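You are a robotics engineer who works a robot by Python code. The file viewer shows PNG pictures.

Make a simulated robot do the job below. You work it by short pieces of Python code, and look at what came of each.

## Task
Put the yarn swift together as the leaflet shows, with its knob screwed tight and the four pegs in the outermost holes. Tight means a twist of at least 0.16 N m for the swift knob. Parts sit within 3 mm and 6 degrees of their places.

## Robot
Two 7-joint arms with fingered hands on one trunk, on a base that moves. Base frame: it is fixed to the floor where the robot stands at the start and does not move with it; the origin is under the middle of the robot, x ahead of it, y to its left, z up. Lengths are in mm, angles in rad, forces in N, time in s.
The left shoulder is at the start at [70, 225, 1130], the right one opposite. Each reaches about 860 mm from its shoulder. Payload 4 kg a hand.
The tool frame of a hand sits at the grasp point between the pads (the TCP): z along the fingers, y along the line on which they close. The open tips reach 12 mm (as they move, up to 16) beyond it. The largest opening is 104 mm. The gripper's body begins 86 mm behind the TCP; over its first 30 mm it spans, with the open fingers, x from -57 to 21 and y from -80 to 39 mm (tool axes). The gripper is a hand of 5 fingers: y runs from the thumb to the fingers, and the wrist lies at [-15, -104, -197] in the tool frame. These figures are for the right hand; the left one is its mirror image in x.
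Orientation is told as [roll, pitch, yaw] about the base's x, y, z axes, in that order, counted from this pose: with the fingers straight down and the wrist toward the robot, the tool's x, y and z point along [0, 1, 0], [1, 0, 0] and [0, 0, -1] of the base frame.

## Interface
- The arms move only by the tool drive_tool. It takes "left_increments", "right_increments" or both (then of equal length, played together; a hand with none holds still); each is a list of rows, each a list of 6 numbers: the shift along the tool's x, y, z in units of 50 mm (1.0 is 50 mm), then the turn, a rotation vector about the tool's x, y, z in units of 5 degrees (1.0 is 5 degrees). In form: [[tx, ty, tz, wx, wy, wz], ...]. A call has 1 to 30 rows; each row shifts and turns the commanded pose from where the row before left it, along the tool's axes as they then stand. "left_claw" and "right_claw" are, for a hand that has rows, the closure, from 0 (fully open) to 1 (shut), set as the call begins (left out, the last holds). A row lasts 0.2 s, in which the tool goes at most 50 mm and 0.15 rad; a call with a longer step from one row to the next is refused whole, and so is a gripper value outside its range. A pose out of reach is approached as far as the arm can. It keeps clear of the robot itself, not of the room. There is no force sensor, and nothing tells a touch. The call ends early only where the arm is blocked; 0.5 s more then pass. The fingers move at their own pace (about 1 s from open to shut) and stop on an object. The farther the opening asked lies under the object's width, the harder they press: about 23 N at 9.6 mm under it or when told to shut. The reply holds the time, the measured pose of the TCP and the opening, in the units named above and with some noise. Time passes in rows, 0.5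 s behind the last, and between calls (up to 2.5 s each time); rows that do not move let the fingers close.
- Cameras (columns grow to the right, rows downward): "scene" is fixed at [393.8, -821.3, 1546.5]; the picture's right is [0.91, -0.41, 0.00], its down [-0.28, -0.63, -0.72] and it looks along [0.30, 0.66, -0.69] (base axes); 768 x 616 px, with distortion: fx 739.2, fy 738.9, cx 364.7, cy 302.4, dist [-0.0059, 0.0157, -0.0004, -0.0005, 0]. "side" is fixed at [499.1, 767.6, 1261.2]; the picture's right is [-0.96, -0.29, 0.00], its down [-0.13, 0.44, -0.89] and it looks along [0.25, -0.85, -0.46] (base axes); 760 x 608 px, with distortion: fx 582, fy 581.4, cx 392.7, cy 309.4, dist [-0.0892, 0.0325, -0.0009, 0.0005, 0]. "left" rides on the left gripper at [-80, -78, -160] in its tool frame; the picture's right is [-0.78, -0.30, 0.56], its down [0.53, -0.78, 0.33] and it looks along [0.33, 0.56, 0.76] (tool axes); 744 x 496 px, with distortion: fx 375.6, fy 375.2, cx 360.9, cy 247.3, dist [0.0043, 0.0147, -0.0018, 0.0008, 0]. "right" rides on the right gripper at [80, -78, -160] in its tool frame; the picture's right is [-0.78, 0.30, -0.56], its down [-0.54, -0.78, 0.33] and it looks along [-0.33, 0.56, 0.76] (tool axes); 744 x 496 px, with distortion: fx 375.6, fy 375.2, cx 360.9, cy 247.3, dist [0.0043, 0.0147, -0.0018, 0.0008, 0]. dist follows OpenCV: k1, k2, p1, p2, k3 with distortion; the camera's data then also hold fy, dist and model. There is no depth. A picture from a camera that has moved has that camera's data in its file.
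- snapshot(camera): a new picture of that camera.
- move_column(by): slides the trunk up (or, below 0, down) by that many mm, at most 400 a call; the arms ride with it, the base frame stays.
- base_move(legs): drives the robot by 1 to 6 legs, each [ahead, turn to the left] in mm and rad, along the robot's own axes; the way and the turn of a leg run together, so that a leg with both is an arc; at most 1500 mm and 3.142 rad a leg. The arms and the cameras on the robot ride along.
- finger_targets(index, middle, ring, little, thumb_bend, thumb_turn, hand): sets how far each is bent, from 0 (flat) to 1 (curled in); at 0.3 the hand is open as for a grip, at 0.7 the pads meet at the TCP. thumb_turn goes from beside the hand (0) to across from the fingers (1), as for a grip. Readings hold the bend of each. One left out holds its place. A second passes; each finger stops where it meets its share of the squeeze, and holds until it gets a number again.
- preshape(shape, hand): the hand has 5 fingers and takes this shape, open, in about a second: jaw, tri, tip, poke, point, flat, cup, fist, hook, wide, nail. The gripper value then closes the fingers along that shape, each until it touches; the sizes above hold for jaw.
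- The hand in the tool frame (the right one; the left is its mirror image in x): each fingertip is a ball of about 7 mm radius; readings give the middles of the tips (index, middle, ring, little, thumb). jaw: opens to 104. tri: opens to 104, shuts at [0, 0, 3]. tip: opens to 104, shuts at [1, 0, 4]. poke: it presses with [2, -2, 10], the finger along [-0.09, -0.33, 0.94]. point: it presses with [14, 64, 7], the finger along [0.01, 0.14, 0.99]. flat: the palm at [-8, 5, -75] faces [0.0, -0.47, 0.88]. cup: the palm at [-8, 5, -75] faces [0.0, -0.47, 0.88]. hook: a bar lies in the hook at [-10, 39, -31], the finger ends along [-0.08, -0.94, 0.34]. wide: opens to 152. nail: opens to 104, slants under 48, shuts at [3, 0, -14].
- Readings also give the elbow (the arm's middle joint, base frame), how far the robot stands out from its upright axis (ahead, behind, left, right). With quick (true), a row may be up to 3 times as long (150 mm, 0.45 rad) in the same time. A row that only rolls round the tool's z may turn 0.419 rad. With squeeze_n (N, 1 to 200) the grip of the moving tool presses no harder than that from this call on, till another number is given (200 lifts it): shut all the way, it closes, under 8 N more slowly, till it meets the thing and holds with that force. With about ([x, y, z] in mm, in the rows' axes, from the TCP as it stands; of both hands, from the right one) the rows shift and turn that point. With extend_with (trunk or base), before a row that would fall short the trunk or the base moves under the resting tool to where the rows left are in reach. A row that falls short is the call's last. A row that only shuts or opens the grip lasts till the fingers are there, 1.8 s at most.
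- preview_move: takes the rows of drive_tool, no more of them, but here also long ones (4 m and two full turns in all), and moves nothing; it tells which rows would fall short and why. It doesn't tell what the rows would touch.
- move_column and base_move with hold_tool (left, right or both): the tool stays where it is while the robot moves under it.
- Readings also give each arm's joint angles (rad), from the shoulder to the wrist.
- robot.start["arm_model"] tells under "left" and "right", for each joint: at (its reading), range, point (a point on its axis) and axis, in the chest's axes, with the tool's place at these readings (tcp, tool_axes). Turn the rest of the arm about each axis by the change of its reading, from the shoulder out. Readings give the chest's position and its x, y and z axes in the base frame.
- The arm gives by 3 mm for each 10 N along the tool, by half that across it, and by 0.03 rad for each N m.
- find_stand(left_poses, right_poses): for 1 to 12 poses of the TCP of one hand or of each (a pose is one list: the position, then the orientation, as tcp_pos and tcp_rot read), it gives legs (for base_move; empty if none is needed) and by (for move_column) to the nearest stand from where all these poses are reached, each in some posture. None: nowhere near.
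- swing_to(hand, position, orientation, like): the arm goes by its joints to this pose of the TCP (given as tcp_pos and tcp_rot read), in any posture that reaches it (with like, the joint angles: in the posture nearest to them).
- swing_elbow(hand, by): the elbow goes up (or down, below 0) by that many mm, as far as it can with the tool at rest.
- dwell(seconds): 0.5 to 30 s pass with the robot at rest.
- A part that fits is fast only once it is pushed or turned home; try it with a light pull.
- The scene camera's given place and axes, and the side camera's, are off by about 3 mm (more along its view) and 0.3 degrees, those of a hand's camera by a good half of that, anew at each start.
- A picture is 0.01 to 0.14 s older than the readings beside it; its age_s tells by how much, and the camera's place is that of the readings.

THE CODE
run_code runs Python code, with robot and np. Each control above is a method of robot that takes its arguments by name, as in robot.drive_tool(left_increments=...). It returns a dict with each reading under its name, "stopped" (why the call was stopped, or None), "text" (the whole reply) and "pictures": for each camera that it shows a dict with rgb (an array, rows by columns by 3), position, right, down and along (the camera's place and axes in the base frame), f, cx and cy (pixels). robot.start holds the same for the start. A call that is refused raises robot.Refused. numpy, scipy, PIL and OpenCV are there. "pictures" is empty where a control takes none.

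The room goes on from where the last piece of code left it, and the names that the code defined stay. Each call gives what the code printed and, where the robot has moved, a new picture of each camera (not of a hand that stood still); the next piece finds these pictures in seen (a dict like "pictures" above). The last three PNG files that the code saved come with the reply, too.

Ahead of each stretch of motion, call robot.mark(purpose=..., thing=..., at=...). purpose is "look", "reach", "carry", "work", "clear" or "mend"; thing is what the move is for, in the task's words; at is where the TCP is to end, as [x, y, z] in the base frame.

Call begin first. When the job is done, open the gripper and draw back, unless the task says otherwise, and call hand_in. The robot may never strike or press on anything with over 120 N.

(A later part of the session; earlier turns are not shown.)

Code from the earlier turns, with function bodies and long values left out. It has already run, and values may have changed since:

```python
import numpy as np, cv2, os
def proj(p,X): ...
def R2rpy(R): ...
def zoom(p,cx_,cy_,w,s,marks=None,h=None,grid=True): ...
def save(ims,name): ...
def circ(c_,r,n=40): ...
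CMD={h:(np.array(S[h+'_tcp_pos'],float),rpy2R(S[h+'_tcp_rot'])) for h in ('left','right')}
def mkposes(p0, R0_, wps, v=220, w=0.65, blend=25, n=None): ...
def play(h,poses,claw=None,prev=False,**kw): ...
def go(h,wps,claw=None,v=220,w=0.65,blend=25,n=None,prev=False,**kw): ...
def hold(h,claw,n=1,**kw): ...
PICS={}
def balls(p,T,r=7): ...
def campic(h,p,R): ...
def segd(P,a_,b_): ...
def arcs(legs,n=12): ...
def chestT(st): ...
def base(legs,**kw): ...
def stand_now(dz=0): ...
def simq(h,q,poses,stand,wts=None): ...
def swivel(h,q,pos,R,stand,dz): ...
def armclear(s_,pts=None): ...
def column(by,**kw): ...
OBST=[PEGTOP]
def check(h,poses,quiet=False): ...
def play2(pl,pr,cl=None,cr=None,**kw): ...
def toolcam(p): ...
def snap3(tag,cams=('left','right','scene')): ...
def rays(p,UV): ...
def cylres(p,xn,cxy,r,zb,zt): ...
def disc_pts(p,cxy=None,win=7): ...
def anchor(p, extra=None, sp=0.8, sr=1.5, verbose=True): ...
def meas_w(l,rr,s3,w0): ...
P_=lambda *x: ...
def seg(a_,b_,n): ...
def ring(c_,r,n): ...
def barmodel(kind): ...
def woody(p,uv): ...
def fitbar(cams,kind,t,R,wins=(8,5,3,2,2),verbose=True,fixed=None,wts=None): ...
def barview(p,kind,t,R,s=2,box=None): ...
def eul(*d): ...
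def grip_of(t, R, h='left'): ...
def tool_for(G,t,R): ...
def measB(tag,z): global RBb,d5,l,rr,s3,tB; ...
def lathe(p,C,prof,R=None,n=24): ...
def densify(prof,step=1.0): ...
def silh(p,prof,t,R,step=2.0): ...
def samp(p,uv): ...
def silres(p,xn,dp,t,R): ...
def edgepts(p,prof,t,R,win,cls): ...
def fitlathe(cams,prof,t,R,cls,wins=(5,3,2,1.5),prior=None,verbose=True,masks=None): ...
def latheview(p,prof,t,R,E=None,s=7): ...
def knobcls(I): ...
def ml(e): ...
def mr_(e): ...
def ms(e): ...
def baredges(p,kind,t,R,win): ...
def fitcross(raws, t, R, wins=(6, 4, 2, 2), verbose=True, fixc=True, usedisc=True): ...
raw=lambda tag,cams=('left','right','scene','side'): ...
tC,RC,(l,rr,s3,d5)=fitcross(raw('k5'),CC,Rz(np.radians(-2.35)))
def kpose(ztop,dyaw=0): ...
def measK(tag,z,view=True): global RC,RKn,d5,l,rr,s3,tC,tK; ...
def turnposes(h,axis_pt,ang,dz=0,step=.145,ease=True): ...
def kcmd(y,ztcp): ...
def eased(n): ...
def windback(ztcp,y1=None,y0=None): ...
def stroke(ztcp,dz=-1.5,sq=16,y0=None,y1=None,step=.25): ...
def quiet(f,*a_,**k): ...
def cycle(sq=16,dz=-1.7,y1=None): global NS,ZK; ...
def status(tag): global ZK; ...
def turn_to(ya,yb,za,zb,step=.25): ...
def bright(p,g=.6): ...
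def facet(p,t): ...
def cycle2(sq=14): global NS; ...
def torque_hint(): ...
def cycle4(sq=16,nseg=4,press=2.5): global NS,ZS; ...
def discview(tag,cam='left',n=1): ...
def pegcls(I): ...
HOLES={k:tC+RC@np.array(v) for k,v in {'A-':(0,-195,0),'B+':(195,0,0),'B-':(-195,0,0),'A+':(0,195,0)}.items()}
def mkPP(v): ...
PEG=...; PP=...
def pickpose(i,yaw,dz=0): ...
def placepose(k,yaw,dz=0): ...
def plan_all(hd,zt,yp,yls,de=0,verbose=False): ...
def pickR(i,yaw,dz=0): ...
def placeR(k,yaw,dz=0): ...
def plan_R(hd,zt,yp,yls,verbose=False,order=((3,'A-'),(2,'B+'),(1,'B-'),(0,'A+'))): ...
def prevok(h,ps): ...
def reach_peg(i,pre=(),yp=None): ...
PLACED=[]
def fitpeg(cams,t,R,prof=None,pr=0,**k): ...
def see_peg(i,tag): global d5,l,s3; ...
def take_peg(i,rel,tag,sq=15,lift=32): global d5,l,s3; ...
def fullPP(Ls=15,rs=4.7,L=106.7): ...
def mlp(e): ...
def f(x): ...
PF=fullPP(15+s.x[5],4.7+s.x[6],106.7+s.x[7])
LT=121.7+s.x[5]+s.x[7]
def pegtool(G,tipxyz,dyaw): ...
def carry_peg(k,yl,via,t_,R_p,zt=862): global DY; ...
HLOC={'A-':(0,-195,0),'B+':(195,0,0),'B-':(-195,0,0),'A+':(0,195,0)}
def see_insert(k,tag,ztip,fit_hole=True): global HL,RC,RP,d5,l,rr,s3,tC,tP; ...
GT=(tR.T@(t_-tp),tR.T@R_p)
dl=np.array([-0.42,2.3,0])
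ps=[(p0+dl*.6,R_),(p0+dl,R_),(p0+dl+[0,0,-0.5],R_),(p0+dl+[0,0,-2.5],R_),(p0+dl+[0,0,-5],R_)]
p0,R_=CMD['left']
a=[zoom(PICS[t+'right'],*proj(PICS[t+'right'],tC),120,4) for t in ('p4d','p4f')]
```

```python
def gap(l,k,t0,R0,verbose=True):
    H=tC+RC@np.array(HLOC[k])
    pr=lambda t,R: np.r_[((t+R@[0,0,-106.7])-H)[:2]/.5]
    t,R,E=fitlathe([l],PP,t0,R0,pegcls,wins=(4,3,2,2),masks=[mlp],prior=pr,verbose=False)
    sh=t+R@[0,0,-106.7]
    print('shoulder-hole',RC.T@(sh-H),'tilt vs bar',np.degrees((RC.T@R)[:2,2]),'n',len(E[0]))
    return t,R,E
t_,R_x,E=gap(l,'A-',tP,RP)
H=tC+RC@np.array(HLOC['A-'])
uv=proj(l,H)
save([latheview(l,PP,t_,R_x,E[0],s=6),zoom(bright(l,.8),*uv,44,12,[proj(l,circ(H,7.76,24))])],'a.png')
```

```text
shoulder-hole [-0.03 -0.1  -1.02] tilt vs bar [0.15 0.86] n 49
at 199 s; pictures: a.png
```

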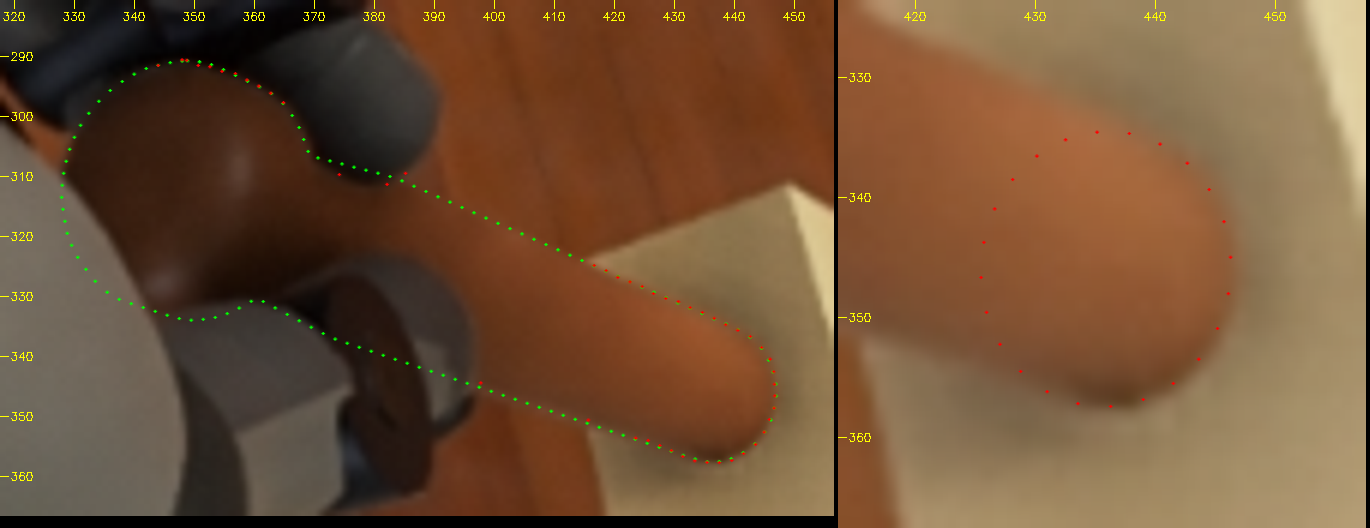

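```python
p0,R_=CMD['left']; pseat=p0.copy()
robot.mark(purpose='work',thing='peg',at=(p0+[0,0,7]).round().tolist())
go('left',[(p0+[0,0,7],R_)],v=25)
d=see_insert('A-','p4g',-16,fit_hole=False)
t_,R_x,E=gap(l,'A-',tP,RP)
```

```text
t 200.2 left pos [ 743.6 -687.3  899. ] rpy [0.009, -0.044, -1.454] open 8.4 stopped None | meas-cmd [ 1.33 -2.31 -0.07] [-0.0051, 0.0012, -0.0037]
   tips [[-6.0, 8.7, 3.5], [11.5, 11.1, 2.8], [28.2, 6.0, 0.1], [41.7, 7.7, -12.2], [0.0, -10.8, 2.8]] q [ 1.26 -0.1  -1.35  0.51  1.35 -0.75 -0.26] chest [229.2, -184.6, 1238.2]
cross [ 751.74 -491.99  807.38] rpy deg [-0.17  0.07 -1.82] n [70, 313, 310, 442] {'left': array([-1.42, -0.56, -0.41,  0.44, -0.02, -1.11]), 'right': array([ 0.59, -1.25,  0.68, -1.96,  1.77, -0.2 ])}
lathe top [ 744.27 -685.63  919.93] axis tilt deg [-0.52  0.23] n [45] med 0.11
hole [ 745.54 -686.89  807.94] tip-hole [ -0.17   0.77 -10.27] tilt [-0.52  0.23] slid [2.2  1.39 0.02]
shoulder-hole [0.04 0.48 4.23] tilt vs bar [-0.44 -0.1 ] n 47
at 200 s; pictures: scene, left, side, a.png, b.png
```

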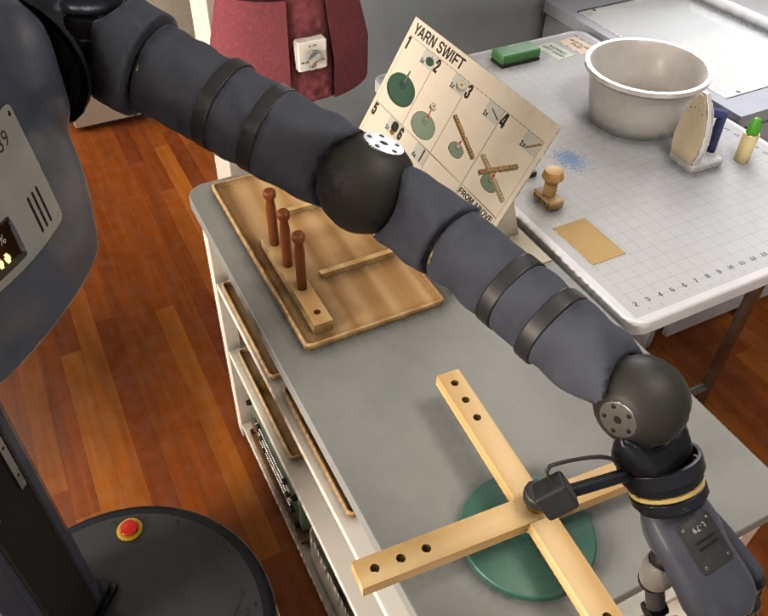

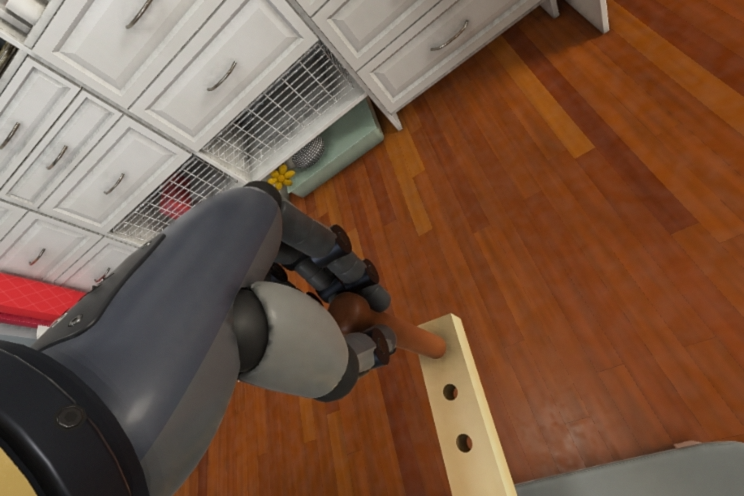

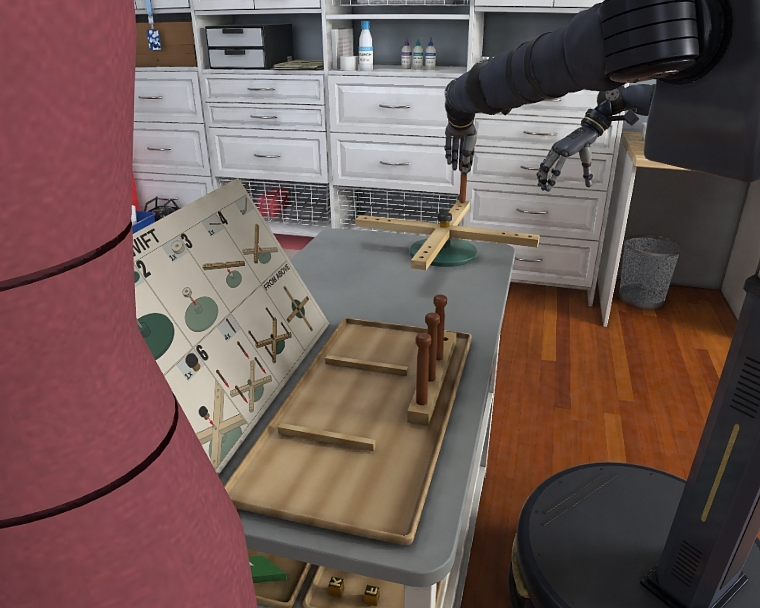

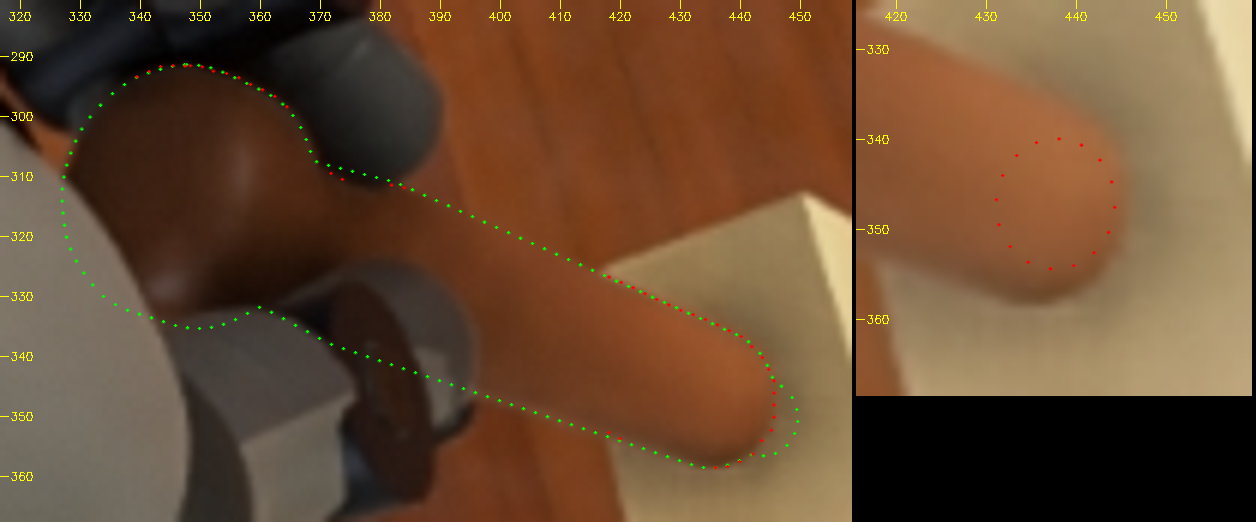

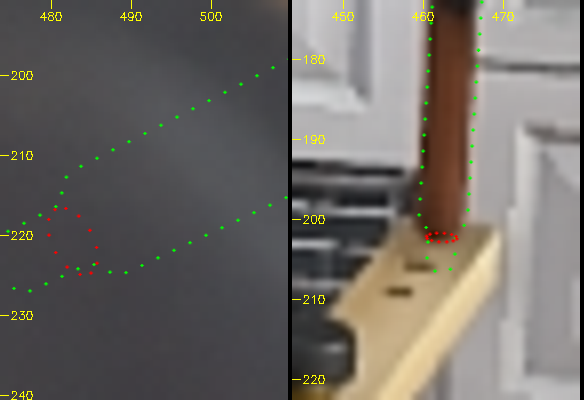

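```python
print([k for k in PICS if 'left' in k][:60])
p=robot.start['pictures']['scene']
im=p['rgb'][10:260,340:570]
from PIL import Image
Image.fromarray(im).resize((230*5,250*5),Image.BICUBIC).save('a.png')
im=PICS['p4gside']['rgb'][170:480,120:340]
Image.fromarray(im).resize((220*4,310*4),Image.BICUBIC).save('b.png')
```

```text
['w1left', 'w2left', 'w3left', 'a1left', 'a2left', 'a3left', 'a4left', 'a5left', 'a6left', 'b1left', 'b2left', 'b3left', 'b4left', 'b5left', 'b6left', 'k1left', 'k2left', 'k3left', 'k4left', 'k5left', 'k6left', 'k7left', 'k8left', 'k9left', 'k10left', 'k11left', 's3aleft', 's3bleft', 's4aleft', 's4bleft', 's5aleft', 's5bleft', 's5cleft', 's6aleft', 's6bleft', 's6cleft', 's7aleft', 's7bleft', 's7cleft', 's8aleft', 's8bleft', 's8cleft', 's9aleft', 's9bleft', 's9cleft', 's10aleft', 's10bleft', 's10cleft', 's10dleft', 's10eleft', 's10fleft', 's10gleft', 's11oleft', 's11aleft', 's11bleft', 's11cleft', 'p4aleft', 'p4bleft', 'p4cleft', 'p4dleft']
at 200 s; pictures: a.png, b.png
```

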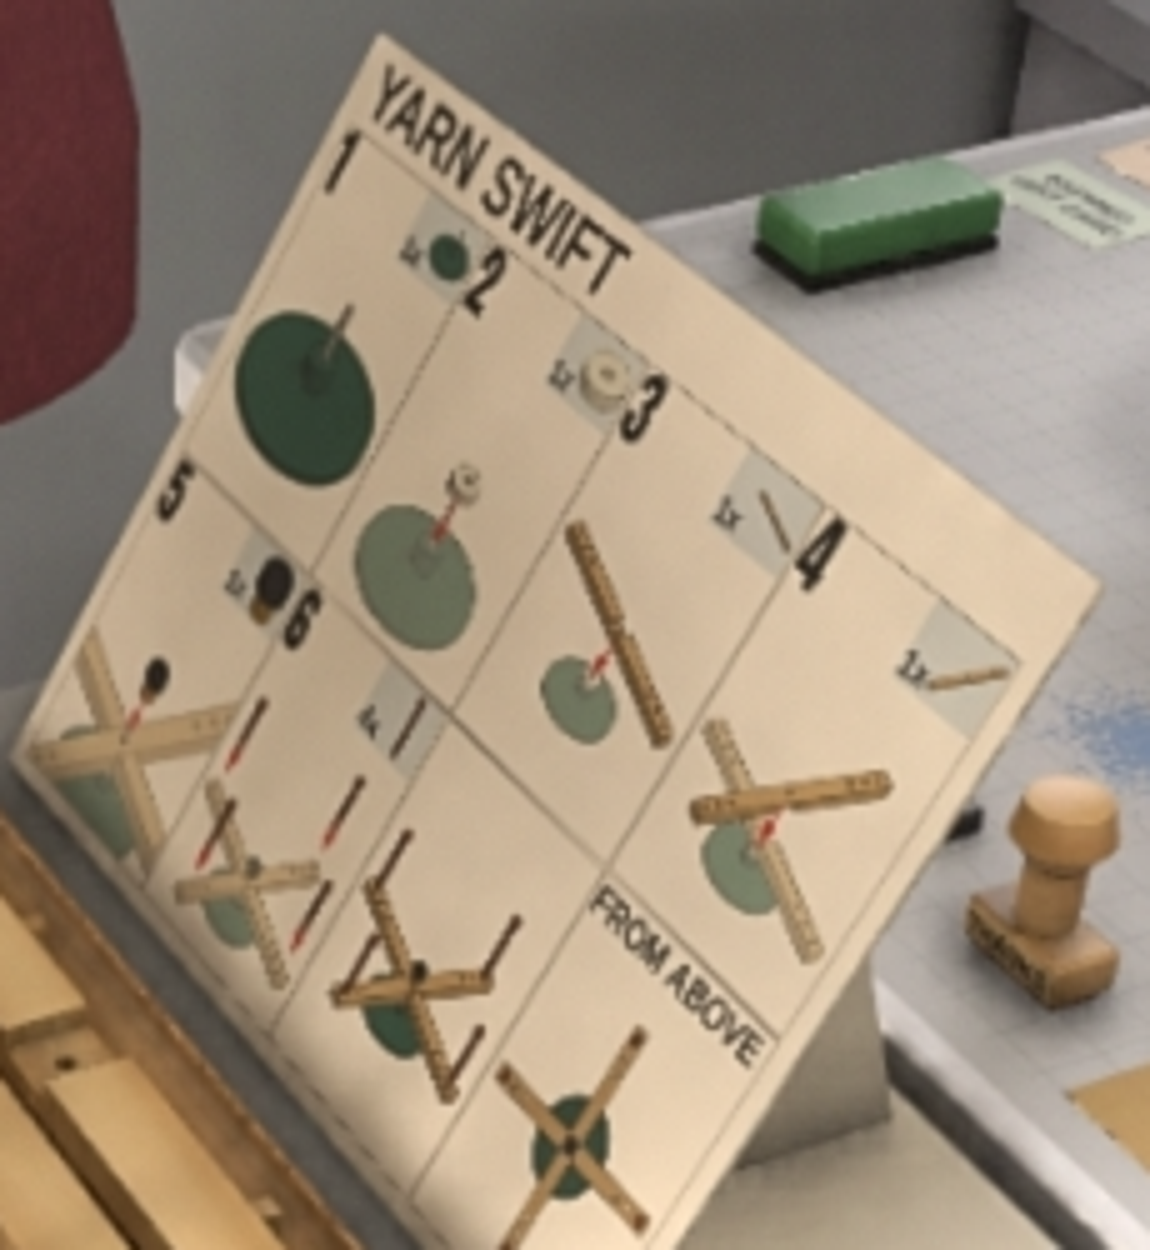

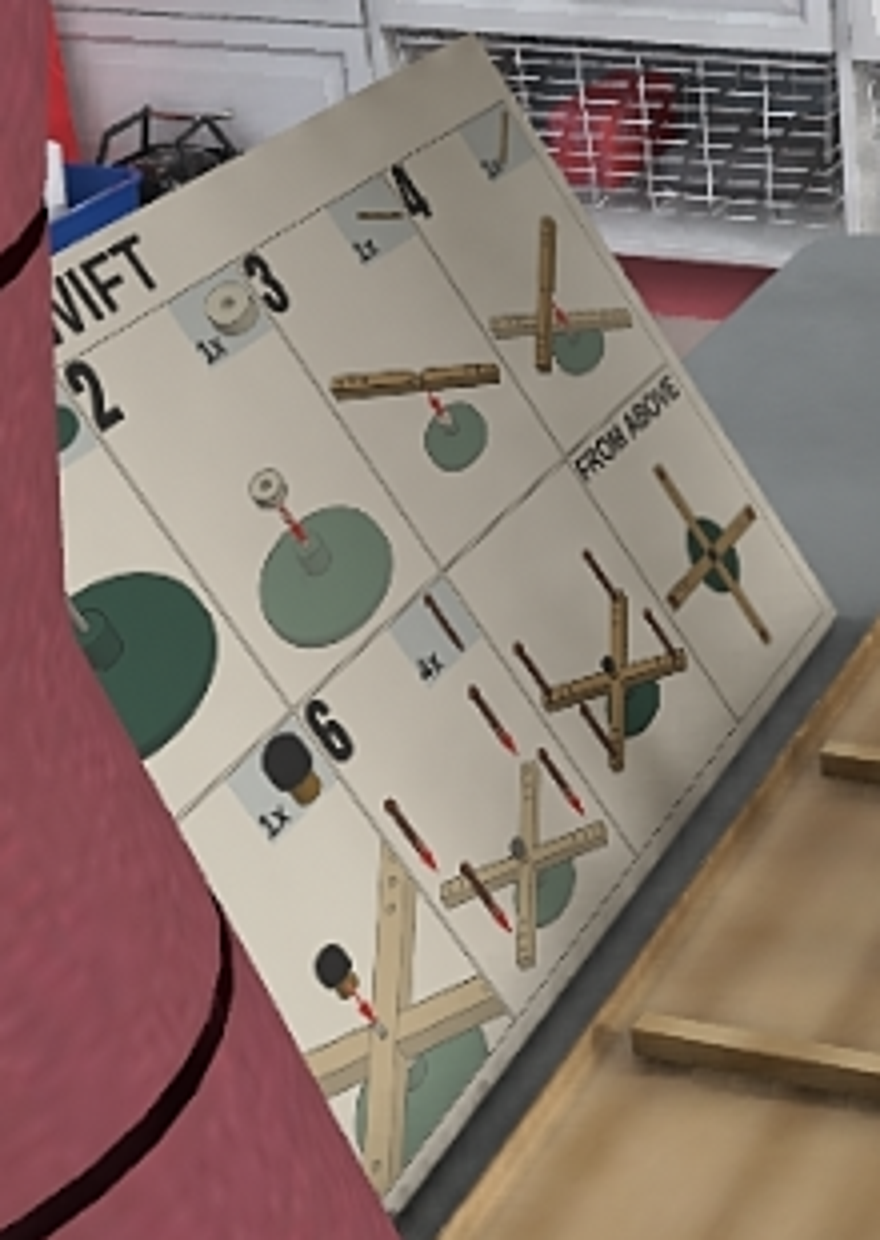

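```python
p0,R_=CMD['left']
robot.mark(purpose='work',thing='peg',at=(p0+[0,0,-5.5]).round().tolist())
go('left',[(p0+[0,0,-5.5],R_)],v=25)
p0,R_=CMD['left']
robot.mark(purpose='clear',thing='peg',at=(p0+[0,0,70]).round().tolist())
hold('left',0.69,n=2)
PLACED.append(HL+[0,0,107])
snap3('p4h',('left','side','right','scene'))
tC,RC,(l,rr,s3,d5)=fitcross(raw('p4h'),tC,RC)
t_,R_x,E=gap(l,'A-',HL+[0,0,106.7],np.eye(3))
save([latheview(l,PP,t_,R_x,E[0],s=6)],'a.png')
```

```text
t 200.9 left pos [ 742.1 -685.8  891.6] rpy [0.007, -0.044, -1.454] open 8.4 stopped None | meas-cmd [-0.17 -0.81 -1.97] [-0.0053, 0.0032, -0.0038]
   tips [[-6.0, 8.7, 3.5], [11.5, 11.1, 2.8], [28.2, 6.0, 0.1], [41.7, 7.7, -12.2], [0.0, -10.8, 2.8]] q [ 1.25 -0.12 -1.34  0.49  1.36 -0.74 -0.28] chest [229.2, -184.6, 1238.2]
t 202.4 left pos [ 741.9 -685.9  891.8] rpy [0.007, -0.044, -1.454] open 33.7 stopped None | meas-cmd [-0.37 -0.91 -1.77] [-0.0053, 0.0032, -0.0038]
   tips [[-5.9, 23.8, 2.8], [12.4, 23.4, 2.7], [28.0, 22.6, -0.7], [43.4, 24.9, -12.3], [0.4, -24.2, 2.7]] q [ 1.25 -0.12 -1.34  0.49  1.36 -0.74 -0.28] chest [229.2, -184.6, 1238.2]
cross [ 751.76 -492.01  807.41] rpy deg [ 0.28  0.05 -1.93] n [69, 317, 299, 445] {'left': array([-0.59, -0.38,  0.46,  0.5 , -0.37, -1.22]), 'right': array([ 0.51, -1.27,  0.65, -1.46,  1.7 , -0.39])}
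shoulder-hole [-0.07 -0.01 -1.36] tilt vs bar [ 0.5  -0.68] n 43
at 202 s; pictures: scene, left, side, a.png
```

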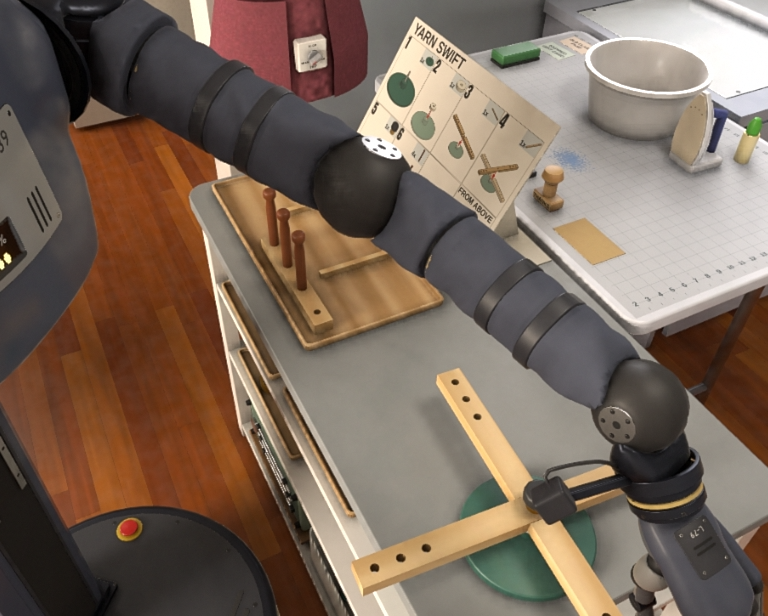

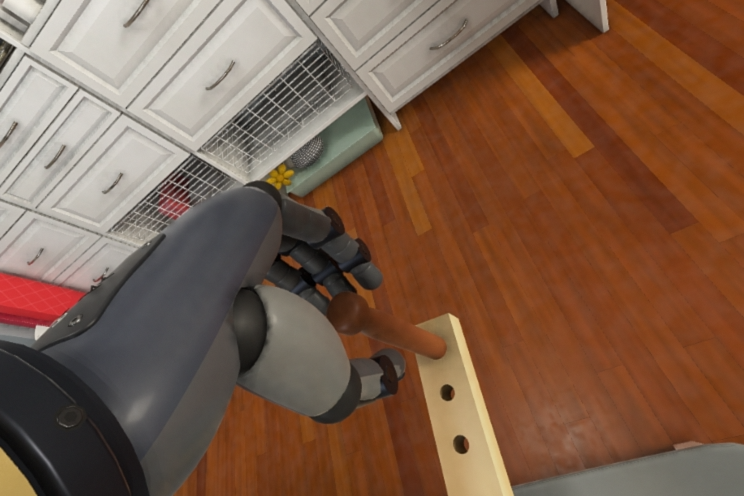

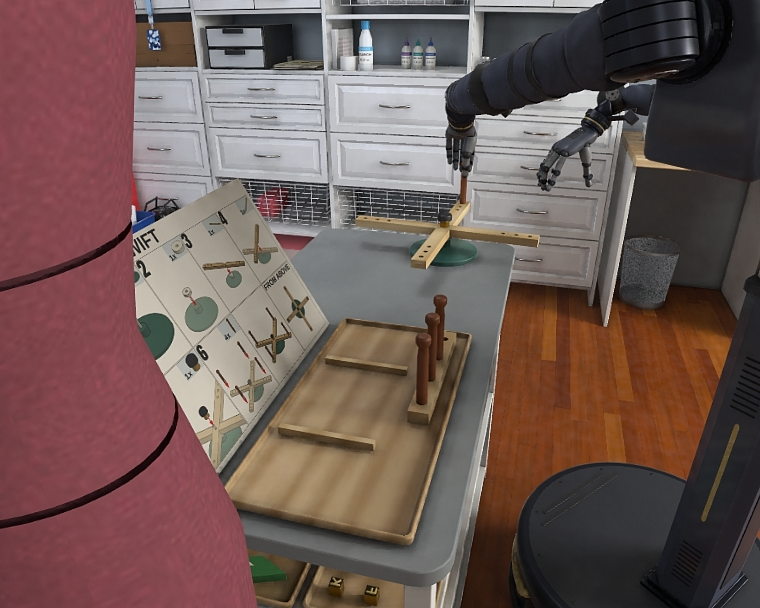

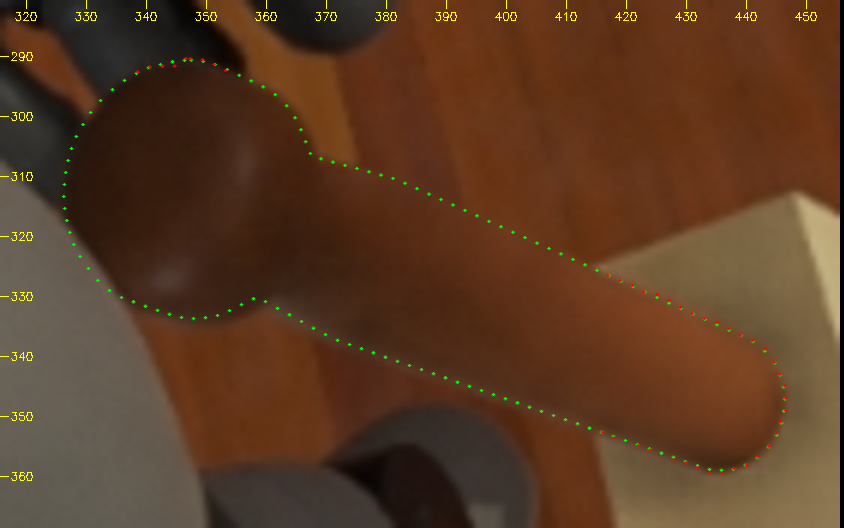

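```python
def updholes():
    for k in HLOC: HOLES[k]=np.r_[(tC+RC@np.array(HLOC[k]))[:2],807.3]
updholes(); print(HOLES)
p0,R_=CMD['left']
if reach_peg(2,pre=[(p0+[0,0,68],R_)]):
    rel=see_peg(2,'p3a')
```

```text
{'A-': array([ 745.21, -686.9 ,  807.3 ]), 'B+': array([ 946.65, -498.57,  807.3 ]), 'B-': array([ 556.88, -485.45,  807.3 ]), 'A+': array([ 758.32, -297.12,  807.3 ])}
check left 21 {'err': 0.05, 'm': 0.26, 'cl': 175.86, 'elz': 1146.07} end el [ 511.19  266.58 1271.31] [ 1.23  2.03 -2.12  2.16  2.12 -0.37 -1.37]
t 206.5 left pos [655.5   0.  893.8] rpy [0.001, 0.0, -1.454] open 34.1 stopped None | meas-cmd [ 3.58  0.32 -1.8 ] [0.0001, -0.001, -0.004]
   tips [[-5.9, 23.8, 2.8], [11.3, 22.8, 2.4], [27.9, 24.3, 0.8], [43.4, 24.9, -12.3], [0.4, -24.2, 2.7]] q [ 1.22  2.12 -1.97  2.23  2.08 -0.5  -1.27] chest [228.5, -185.0, 1239.6]
lathe top [655.17  -0.41 875.28] axis tilt deg [0.02 0.03] n [72] med 0.09
peg in tool [-0.29  0.29 19.42] tool-cmd [ 2.87 -0.12 -4.09]
at 206 s; pictures: scene, left, side, a.png
```

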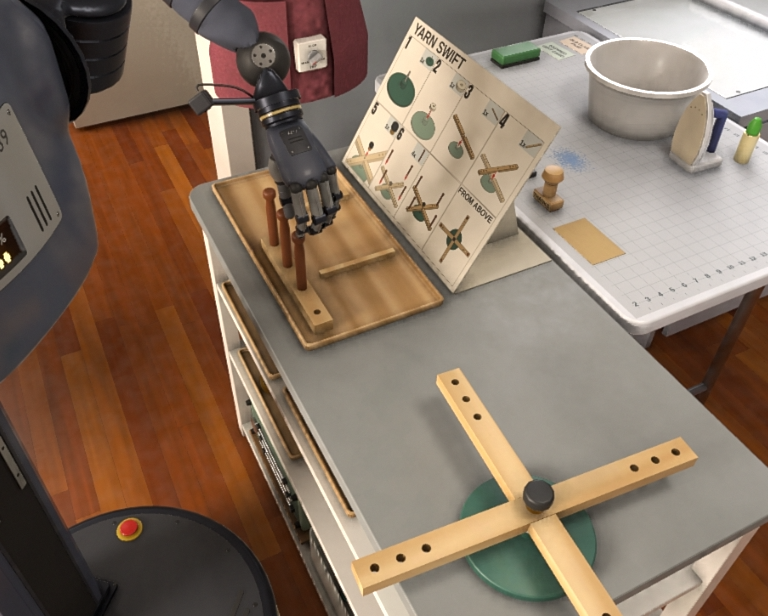

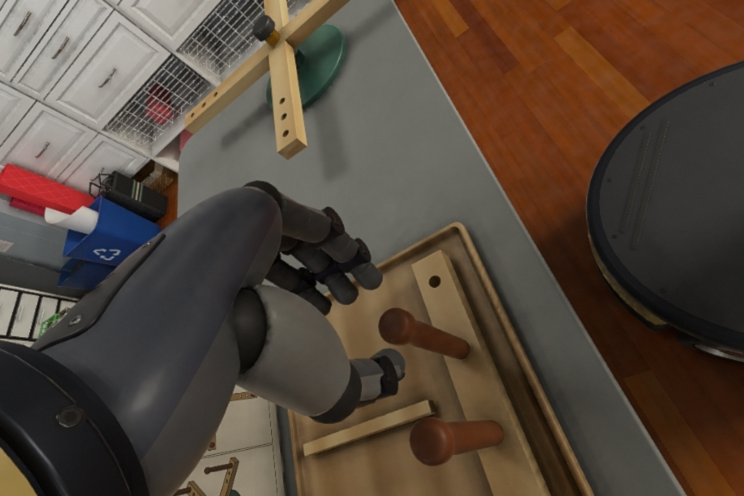

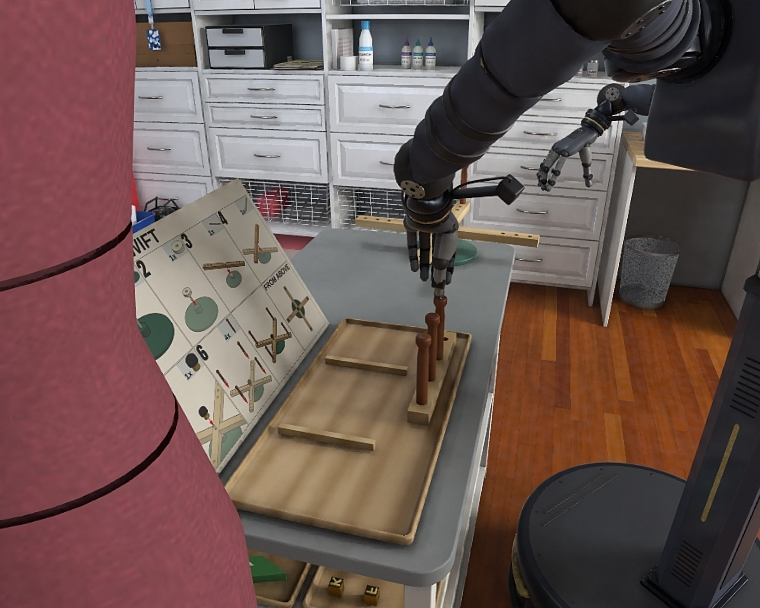

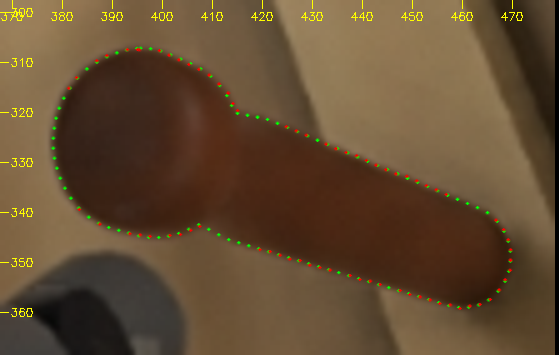

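```python
l0=take_peg(2,rel,'p3b')
t_,R_p,E=fitlathe([l,s3,d5],PF,PEG[2]+[0,0,32],np.eye(3),pegcls,wins=(7,5,3,2),masks=[mlp,None,None])
tl,Rl,E1=fitlathe([l],PF,t_,R_p,pegcls,wins=(4,3,2),masks=[mlp],prior=lambda t,R:[(t[2]-t_[2])*.7])
tp,tR=toolcam(l); print(tR.T@(tl-tp),tR.T@Rl[:,2],GT)
save([latheview(l,PF,tl,Rl,E1[0],s=6),latheview(s3,PF,t_,R_p,E[1],s=6),latheview(d5,PF,t_,R_p,E[2],s=6)],'a.png')
```

```text
t 207.7 left pos [654.4   0.  852.6] rpy [0.001, 0.0, -1.454] open 34.1 stopped None | meas-cmd [ 5.32  0.15 -2.09] [0.0001, -0.001, -0.004]
   tips [[-5.9, 23.8, 2.8], [11.3, 22.8, 2.4], [27.9, 24.3, 0.8], [43.4, 24.9, -12.3], [0.4, -24.2, 2.7]] q [ 1.27  2.03 -2.13  2.15  2.1  -0.4  -1.35] chest [228.6, -184.8, 1239.6]
t 209.6 left pos [653.9  -0.1 852.8] rpy [0.001, 0.0, -1.454] open 10.1 stopped None | meas-cmd [ 4.82  0.05 -1.89] [0.0001, -0.001, -0.004]
   tips [[-7.1, 14.1, 4.2], [11.1, 12.3, 5.1], [27.8, 8.1, -0.1], [43.6, 11.0, -12.9], [-0.4, -9.2, 2.3]] q [ 1.27  2.04 -2.13  2.15  2.1  -0.4  -1.35] chest [228.5, -184.8, 1239.6]
t 211.1 left pos [653.4   0.2 885.6] rpy [0.0, 0.001, -1.454] open 9.7 stopped None | meas-cmd [ 4.32  0.35 -1.09] [0.001, 0.0001, -0.004]
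   tips [[-7.5, 13.2, 3.9], [11.1, 12.3, 5.1], [27.8, 8.1, -0.1], [42.5, 10.1, -12.3], [-0.4, -9.2, 2.3]] q [ 1.22  2.11 -2.    2.22  2.08 -0.47 -1.29] chest [228.5, -184.8, 1239.6]
lathe top [655.43  -2.32 904.04] axis tilt deg [ 0.94 -2.27] n [67, 43, 32] med 0.18
lathe top [655.14  -2.05 905.44] axis tilt deg [ 1.09 -2.36] n [64] med 0.1
[  1.98   3.95 -18.81] [ 0.01  0.04 -1.  ] (array([  1.08,   2.34, -19.49]), array([[ 0.99,  0.12, -0.02],
       [ 0.12, -0.99,  0.04],
       [-0.02, -0.05, -1.  ]]))
at 211 s; pictures: scene, left, side, a.png
```

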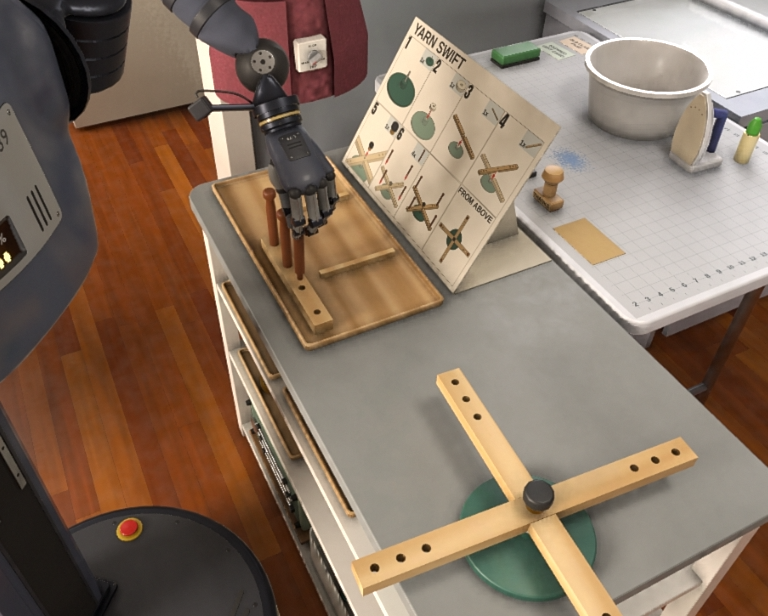

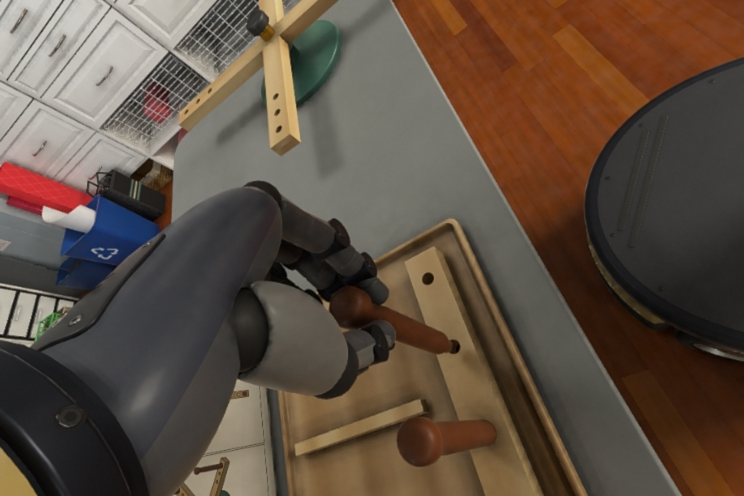

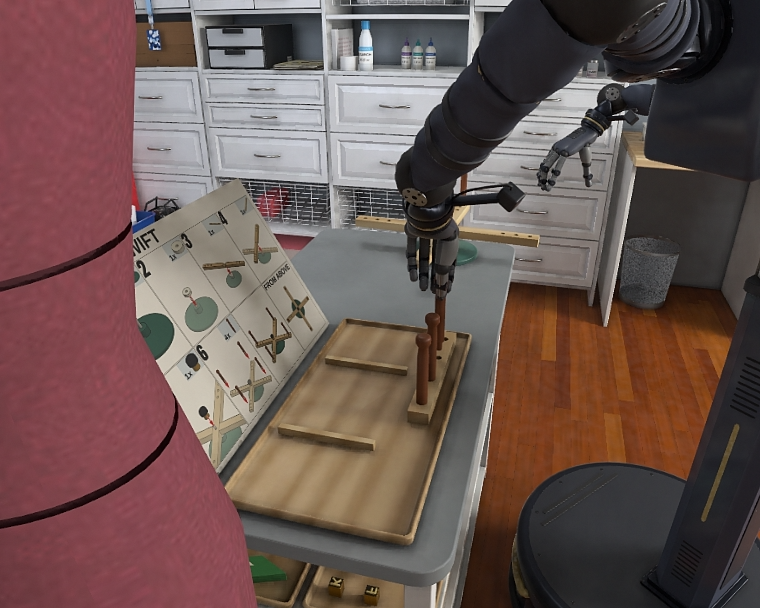

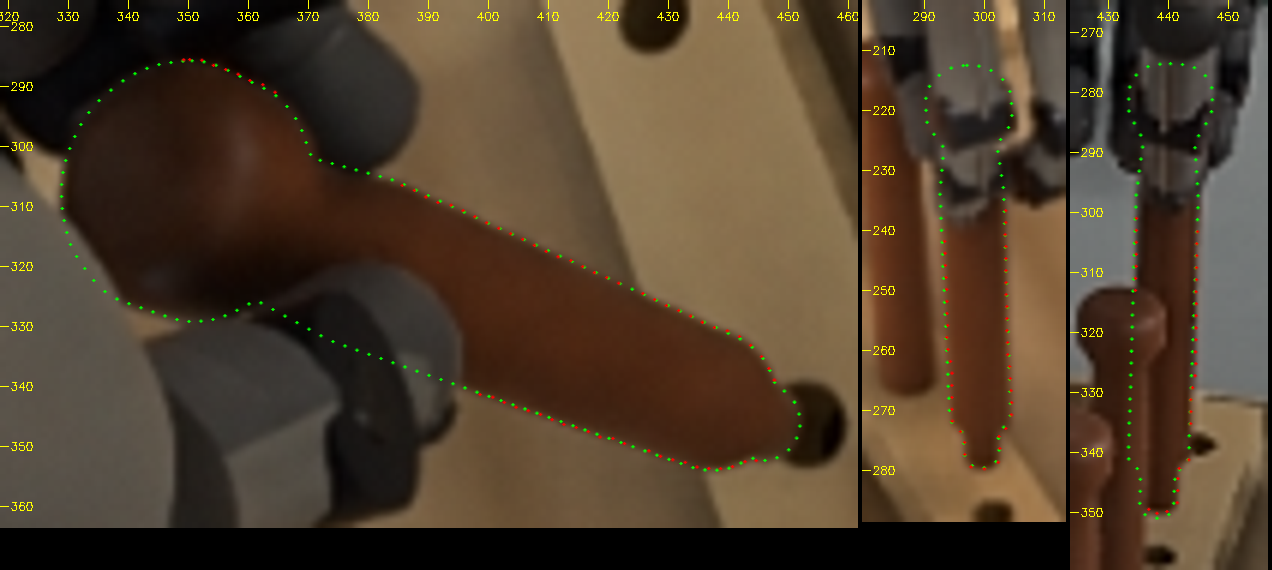

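```python
GT=(tR.T@(tl-tp),tR.T@Rl)
def carry_peg(k,yl,via,t_,R_p,zh=7):
    global DY
    G=grip_of(t_,R_p); DY=yl-R2rpy(CMD['left'][1])[2]; H=HOLES[k].copy()
    D=H-t_; H[:2]-=(-0.004)*np.array([-D[1],D[0]])
    wps=[pegtool(G,(x,y,z),DY*f_) for x,y,z,f_ in via]+[pegtool(G,(H[0],H[1],H[2]+35),DY),pegtool(G,H+[0,0,zh],DY)]
    ps=mkposes(*CMD['left'],wps,v=220,blend=22); full=ps+mkposes(*ps[-1],[pegtool(G,H-[0,0,17],DY)]); c=check('left',full)
    if c['err']<1 and c['cl']>100 and c['m']>.05 and prevok('left',full[:30]):
        robot.mark(purpose='carry',thing='peg',at=full[-1][0].round().tolist()); play('left',ps); return True
    return False
OBST[:]=[np.array([PEG[0],PEG[1]]+PLACED+[[878,-88,744],[954,-88,874],[1030,-88,1004]])]
if carry_peg('B+',-0.7,[(690,-110,835,.2),(850,-370,852,.8)],t_,R_p):
    d=see_insert('B+','p3c',7)
```

```text
check left 19 {'err': 0.02, 'm': 0.13, 'cl': 216.52, 'elz': 1146.51} end el [ 724.19 -147.87 1146.51] [ 1.26  0.4  -1.44  0.89  0.94 -0.81  0.64]
t 215.0 left pos [ 943.6 -502.1  917. ] rpy [0.011, -0.04, -0.707] open 10.2 stopped None | meas-cmd [ 0.4  -1.65 -2.05] [0.0004, 0.0013, -0.0069]
   tips [[-6.3, 13.0, 2.4], [11.1, 12.3, 5.1], [27.8, 8.1, -0.1], [42.5, 10.1, -12.3], [-0.3, -8.5, 2.4]] q [ 1.29  0.41 -1.41  0.92  0.95 -0.86  0.62] chest [228.5, -185.7, 1237.7]
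cross [ 751.76 -492.09  807.38] rpy deg [ 0.27  0.02 -1.98] n [90, 314, 401, 447] {'left': array([ 0.73, -0.67, -0.02, -0.25,  0.03,  0.19]), 'right': array([ 0.28, -1.12,  0.5 , -1.44,  1.48, -1.19])}
lathe top [ 947.48 -502.85  940.37] axis tilt deg [0.51 0.05] n [73] med 0.1
hole [ 946.64 -498.82  807.32] tip-hole [-0.24 -4.13 10.79] tilt [0.51 0.05] slid [-0.39  0.66  1.77]
hole seen [-0.02  0.    0.  ] 0.011667208377910576
at 215 s; pictures: scene, left, side, a.png, b.png
```

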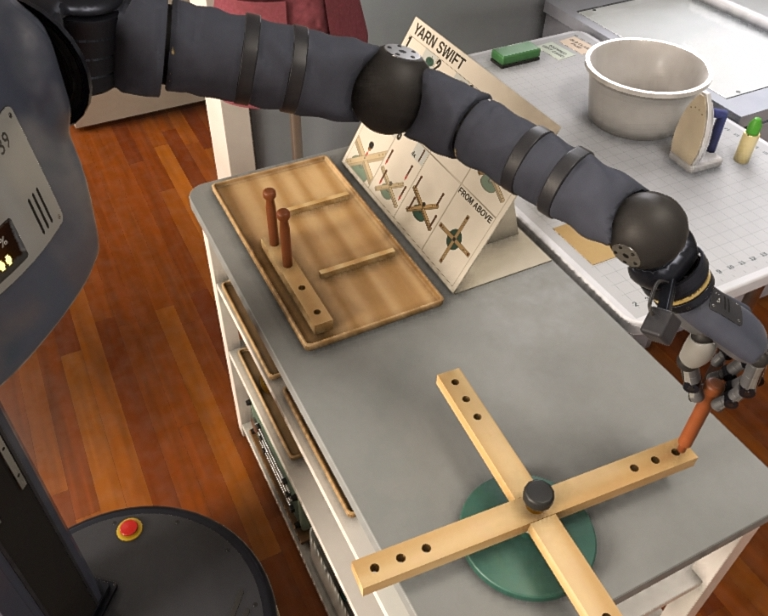

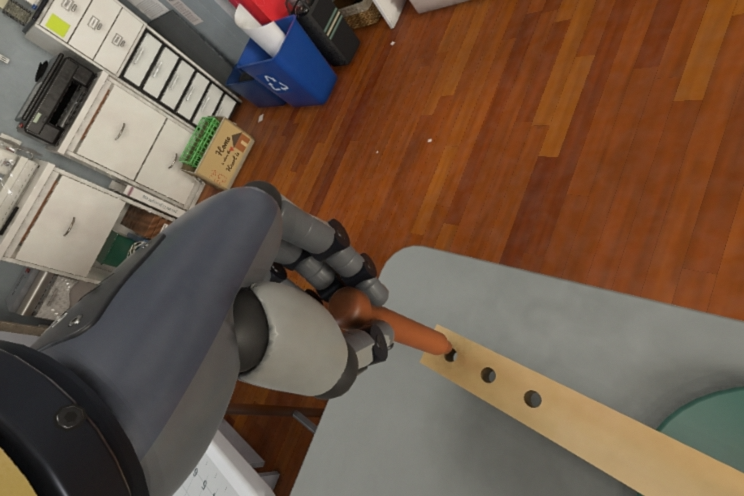

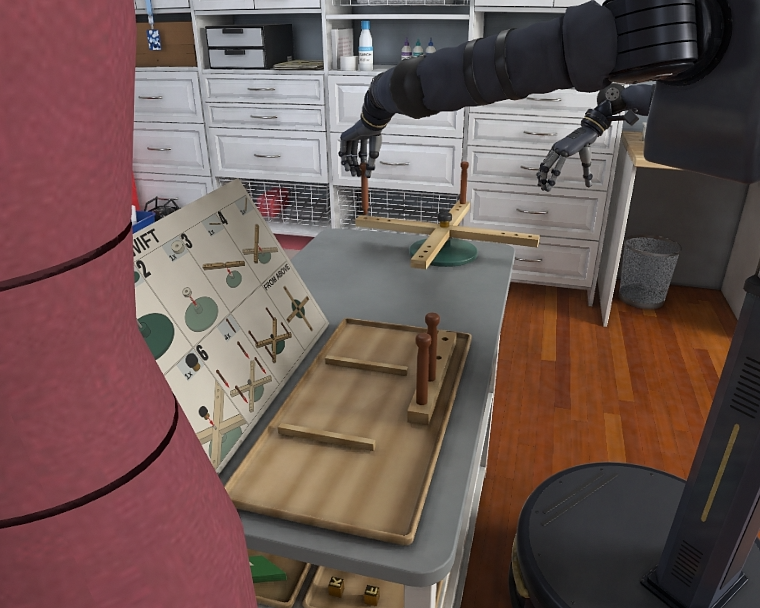

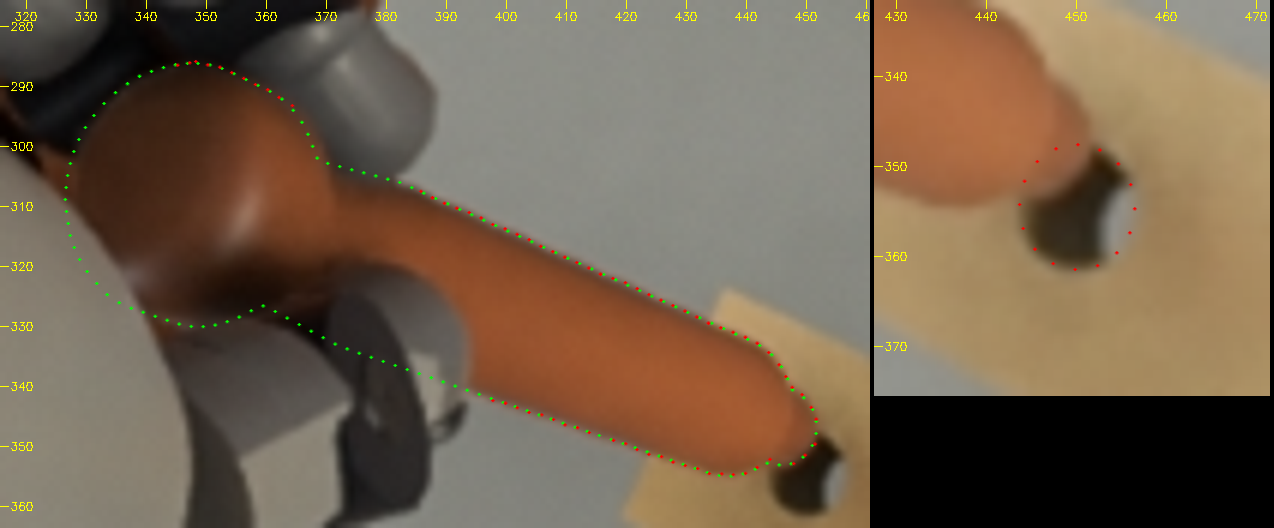

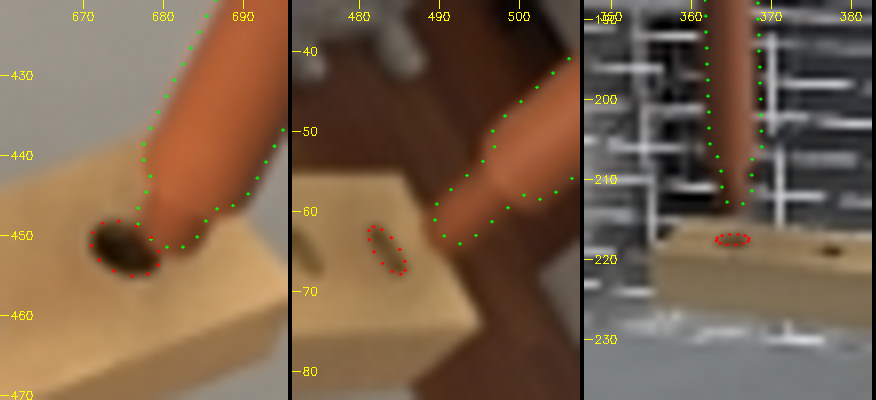

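```python
def multi(cams,masks,prof=PF):
    global tP,RP
    tP,RP,E=fitlathe(cams,prof,tP,RP,pegcls,wins=(4,3,2,2),masks=masks)
    tip=tP+RP@[0,0,-LT]; print('tip-hole',tip-HL)
    save([latheview(p,prof,tP,RP,e,s=6) for p,e in zip(cams,E)],'a.png'); return tip-HL
d=multi([l,s3,rr],[mlp,None,None])
tp,tR=toolcam(l); print(tR.T@(tP-tp),tR.T@RP[:,2])
```

```text
lathe top [ 949.56 -502.91  937.52] axis tilt deg [ 0.93 -0.02] n [70, 60, 52] med 0.17
tip-hole [ 0.93 -4.05  7.94]
[  3.51   4.81 -17.67] [ 0.02  0.05 -1.  ]
at 215 s; pictures: a.png
```

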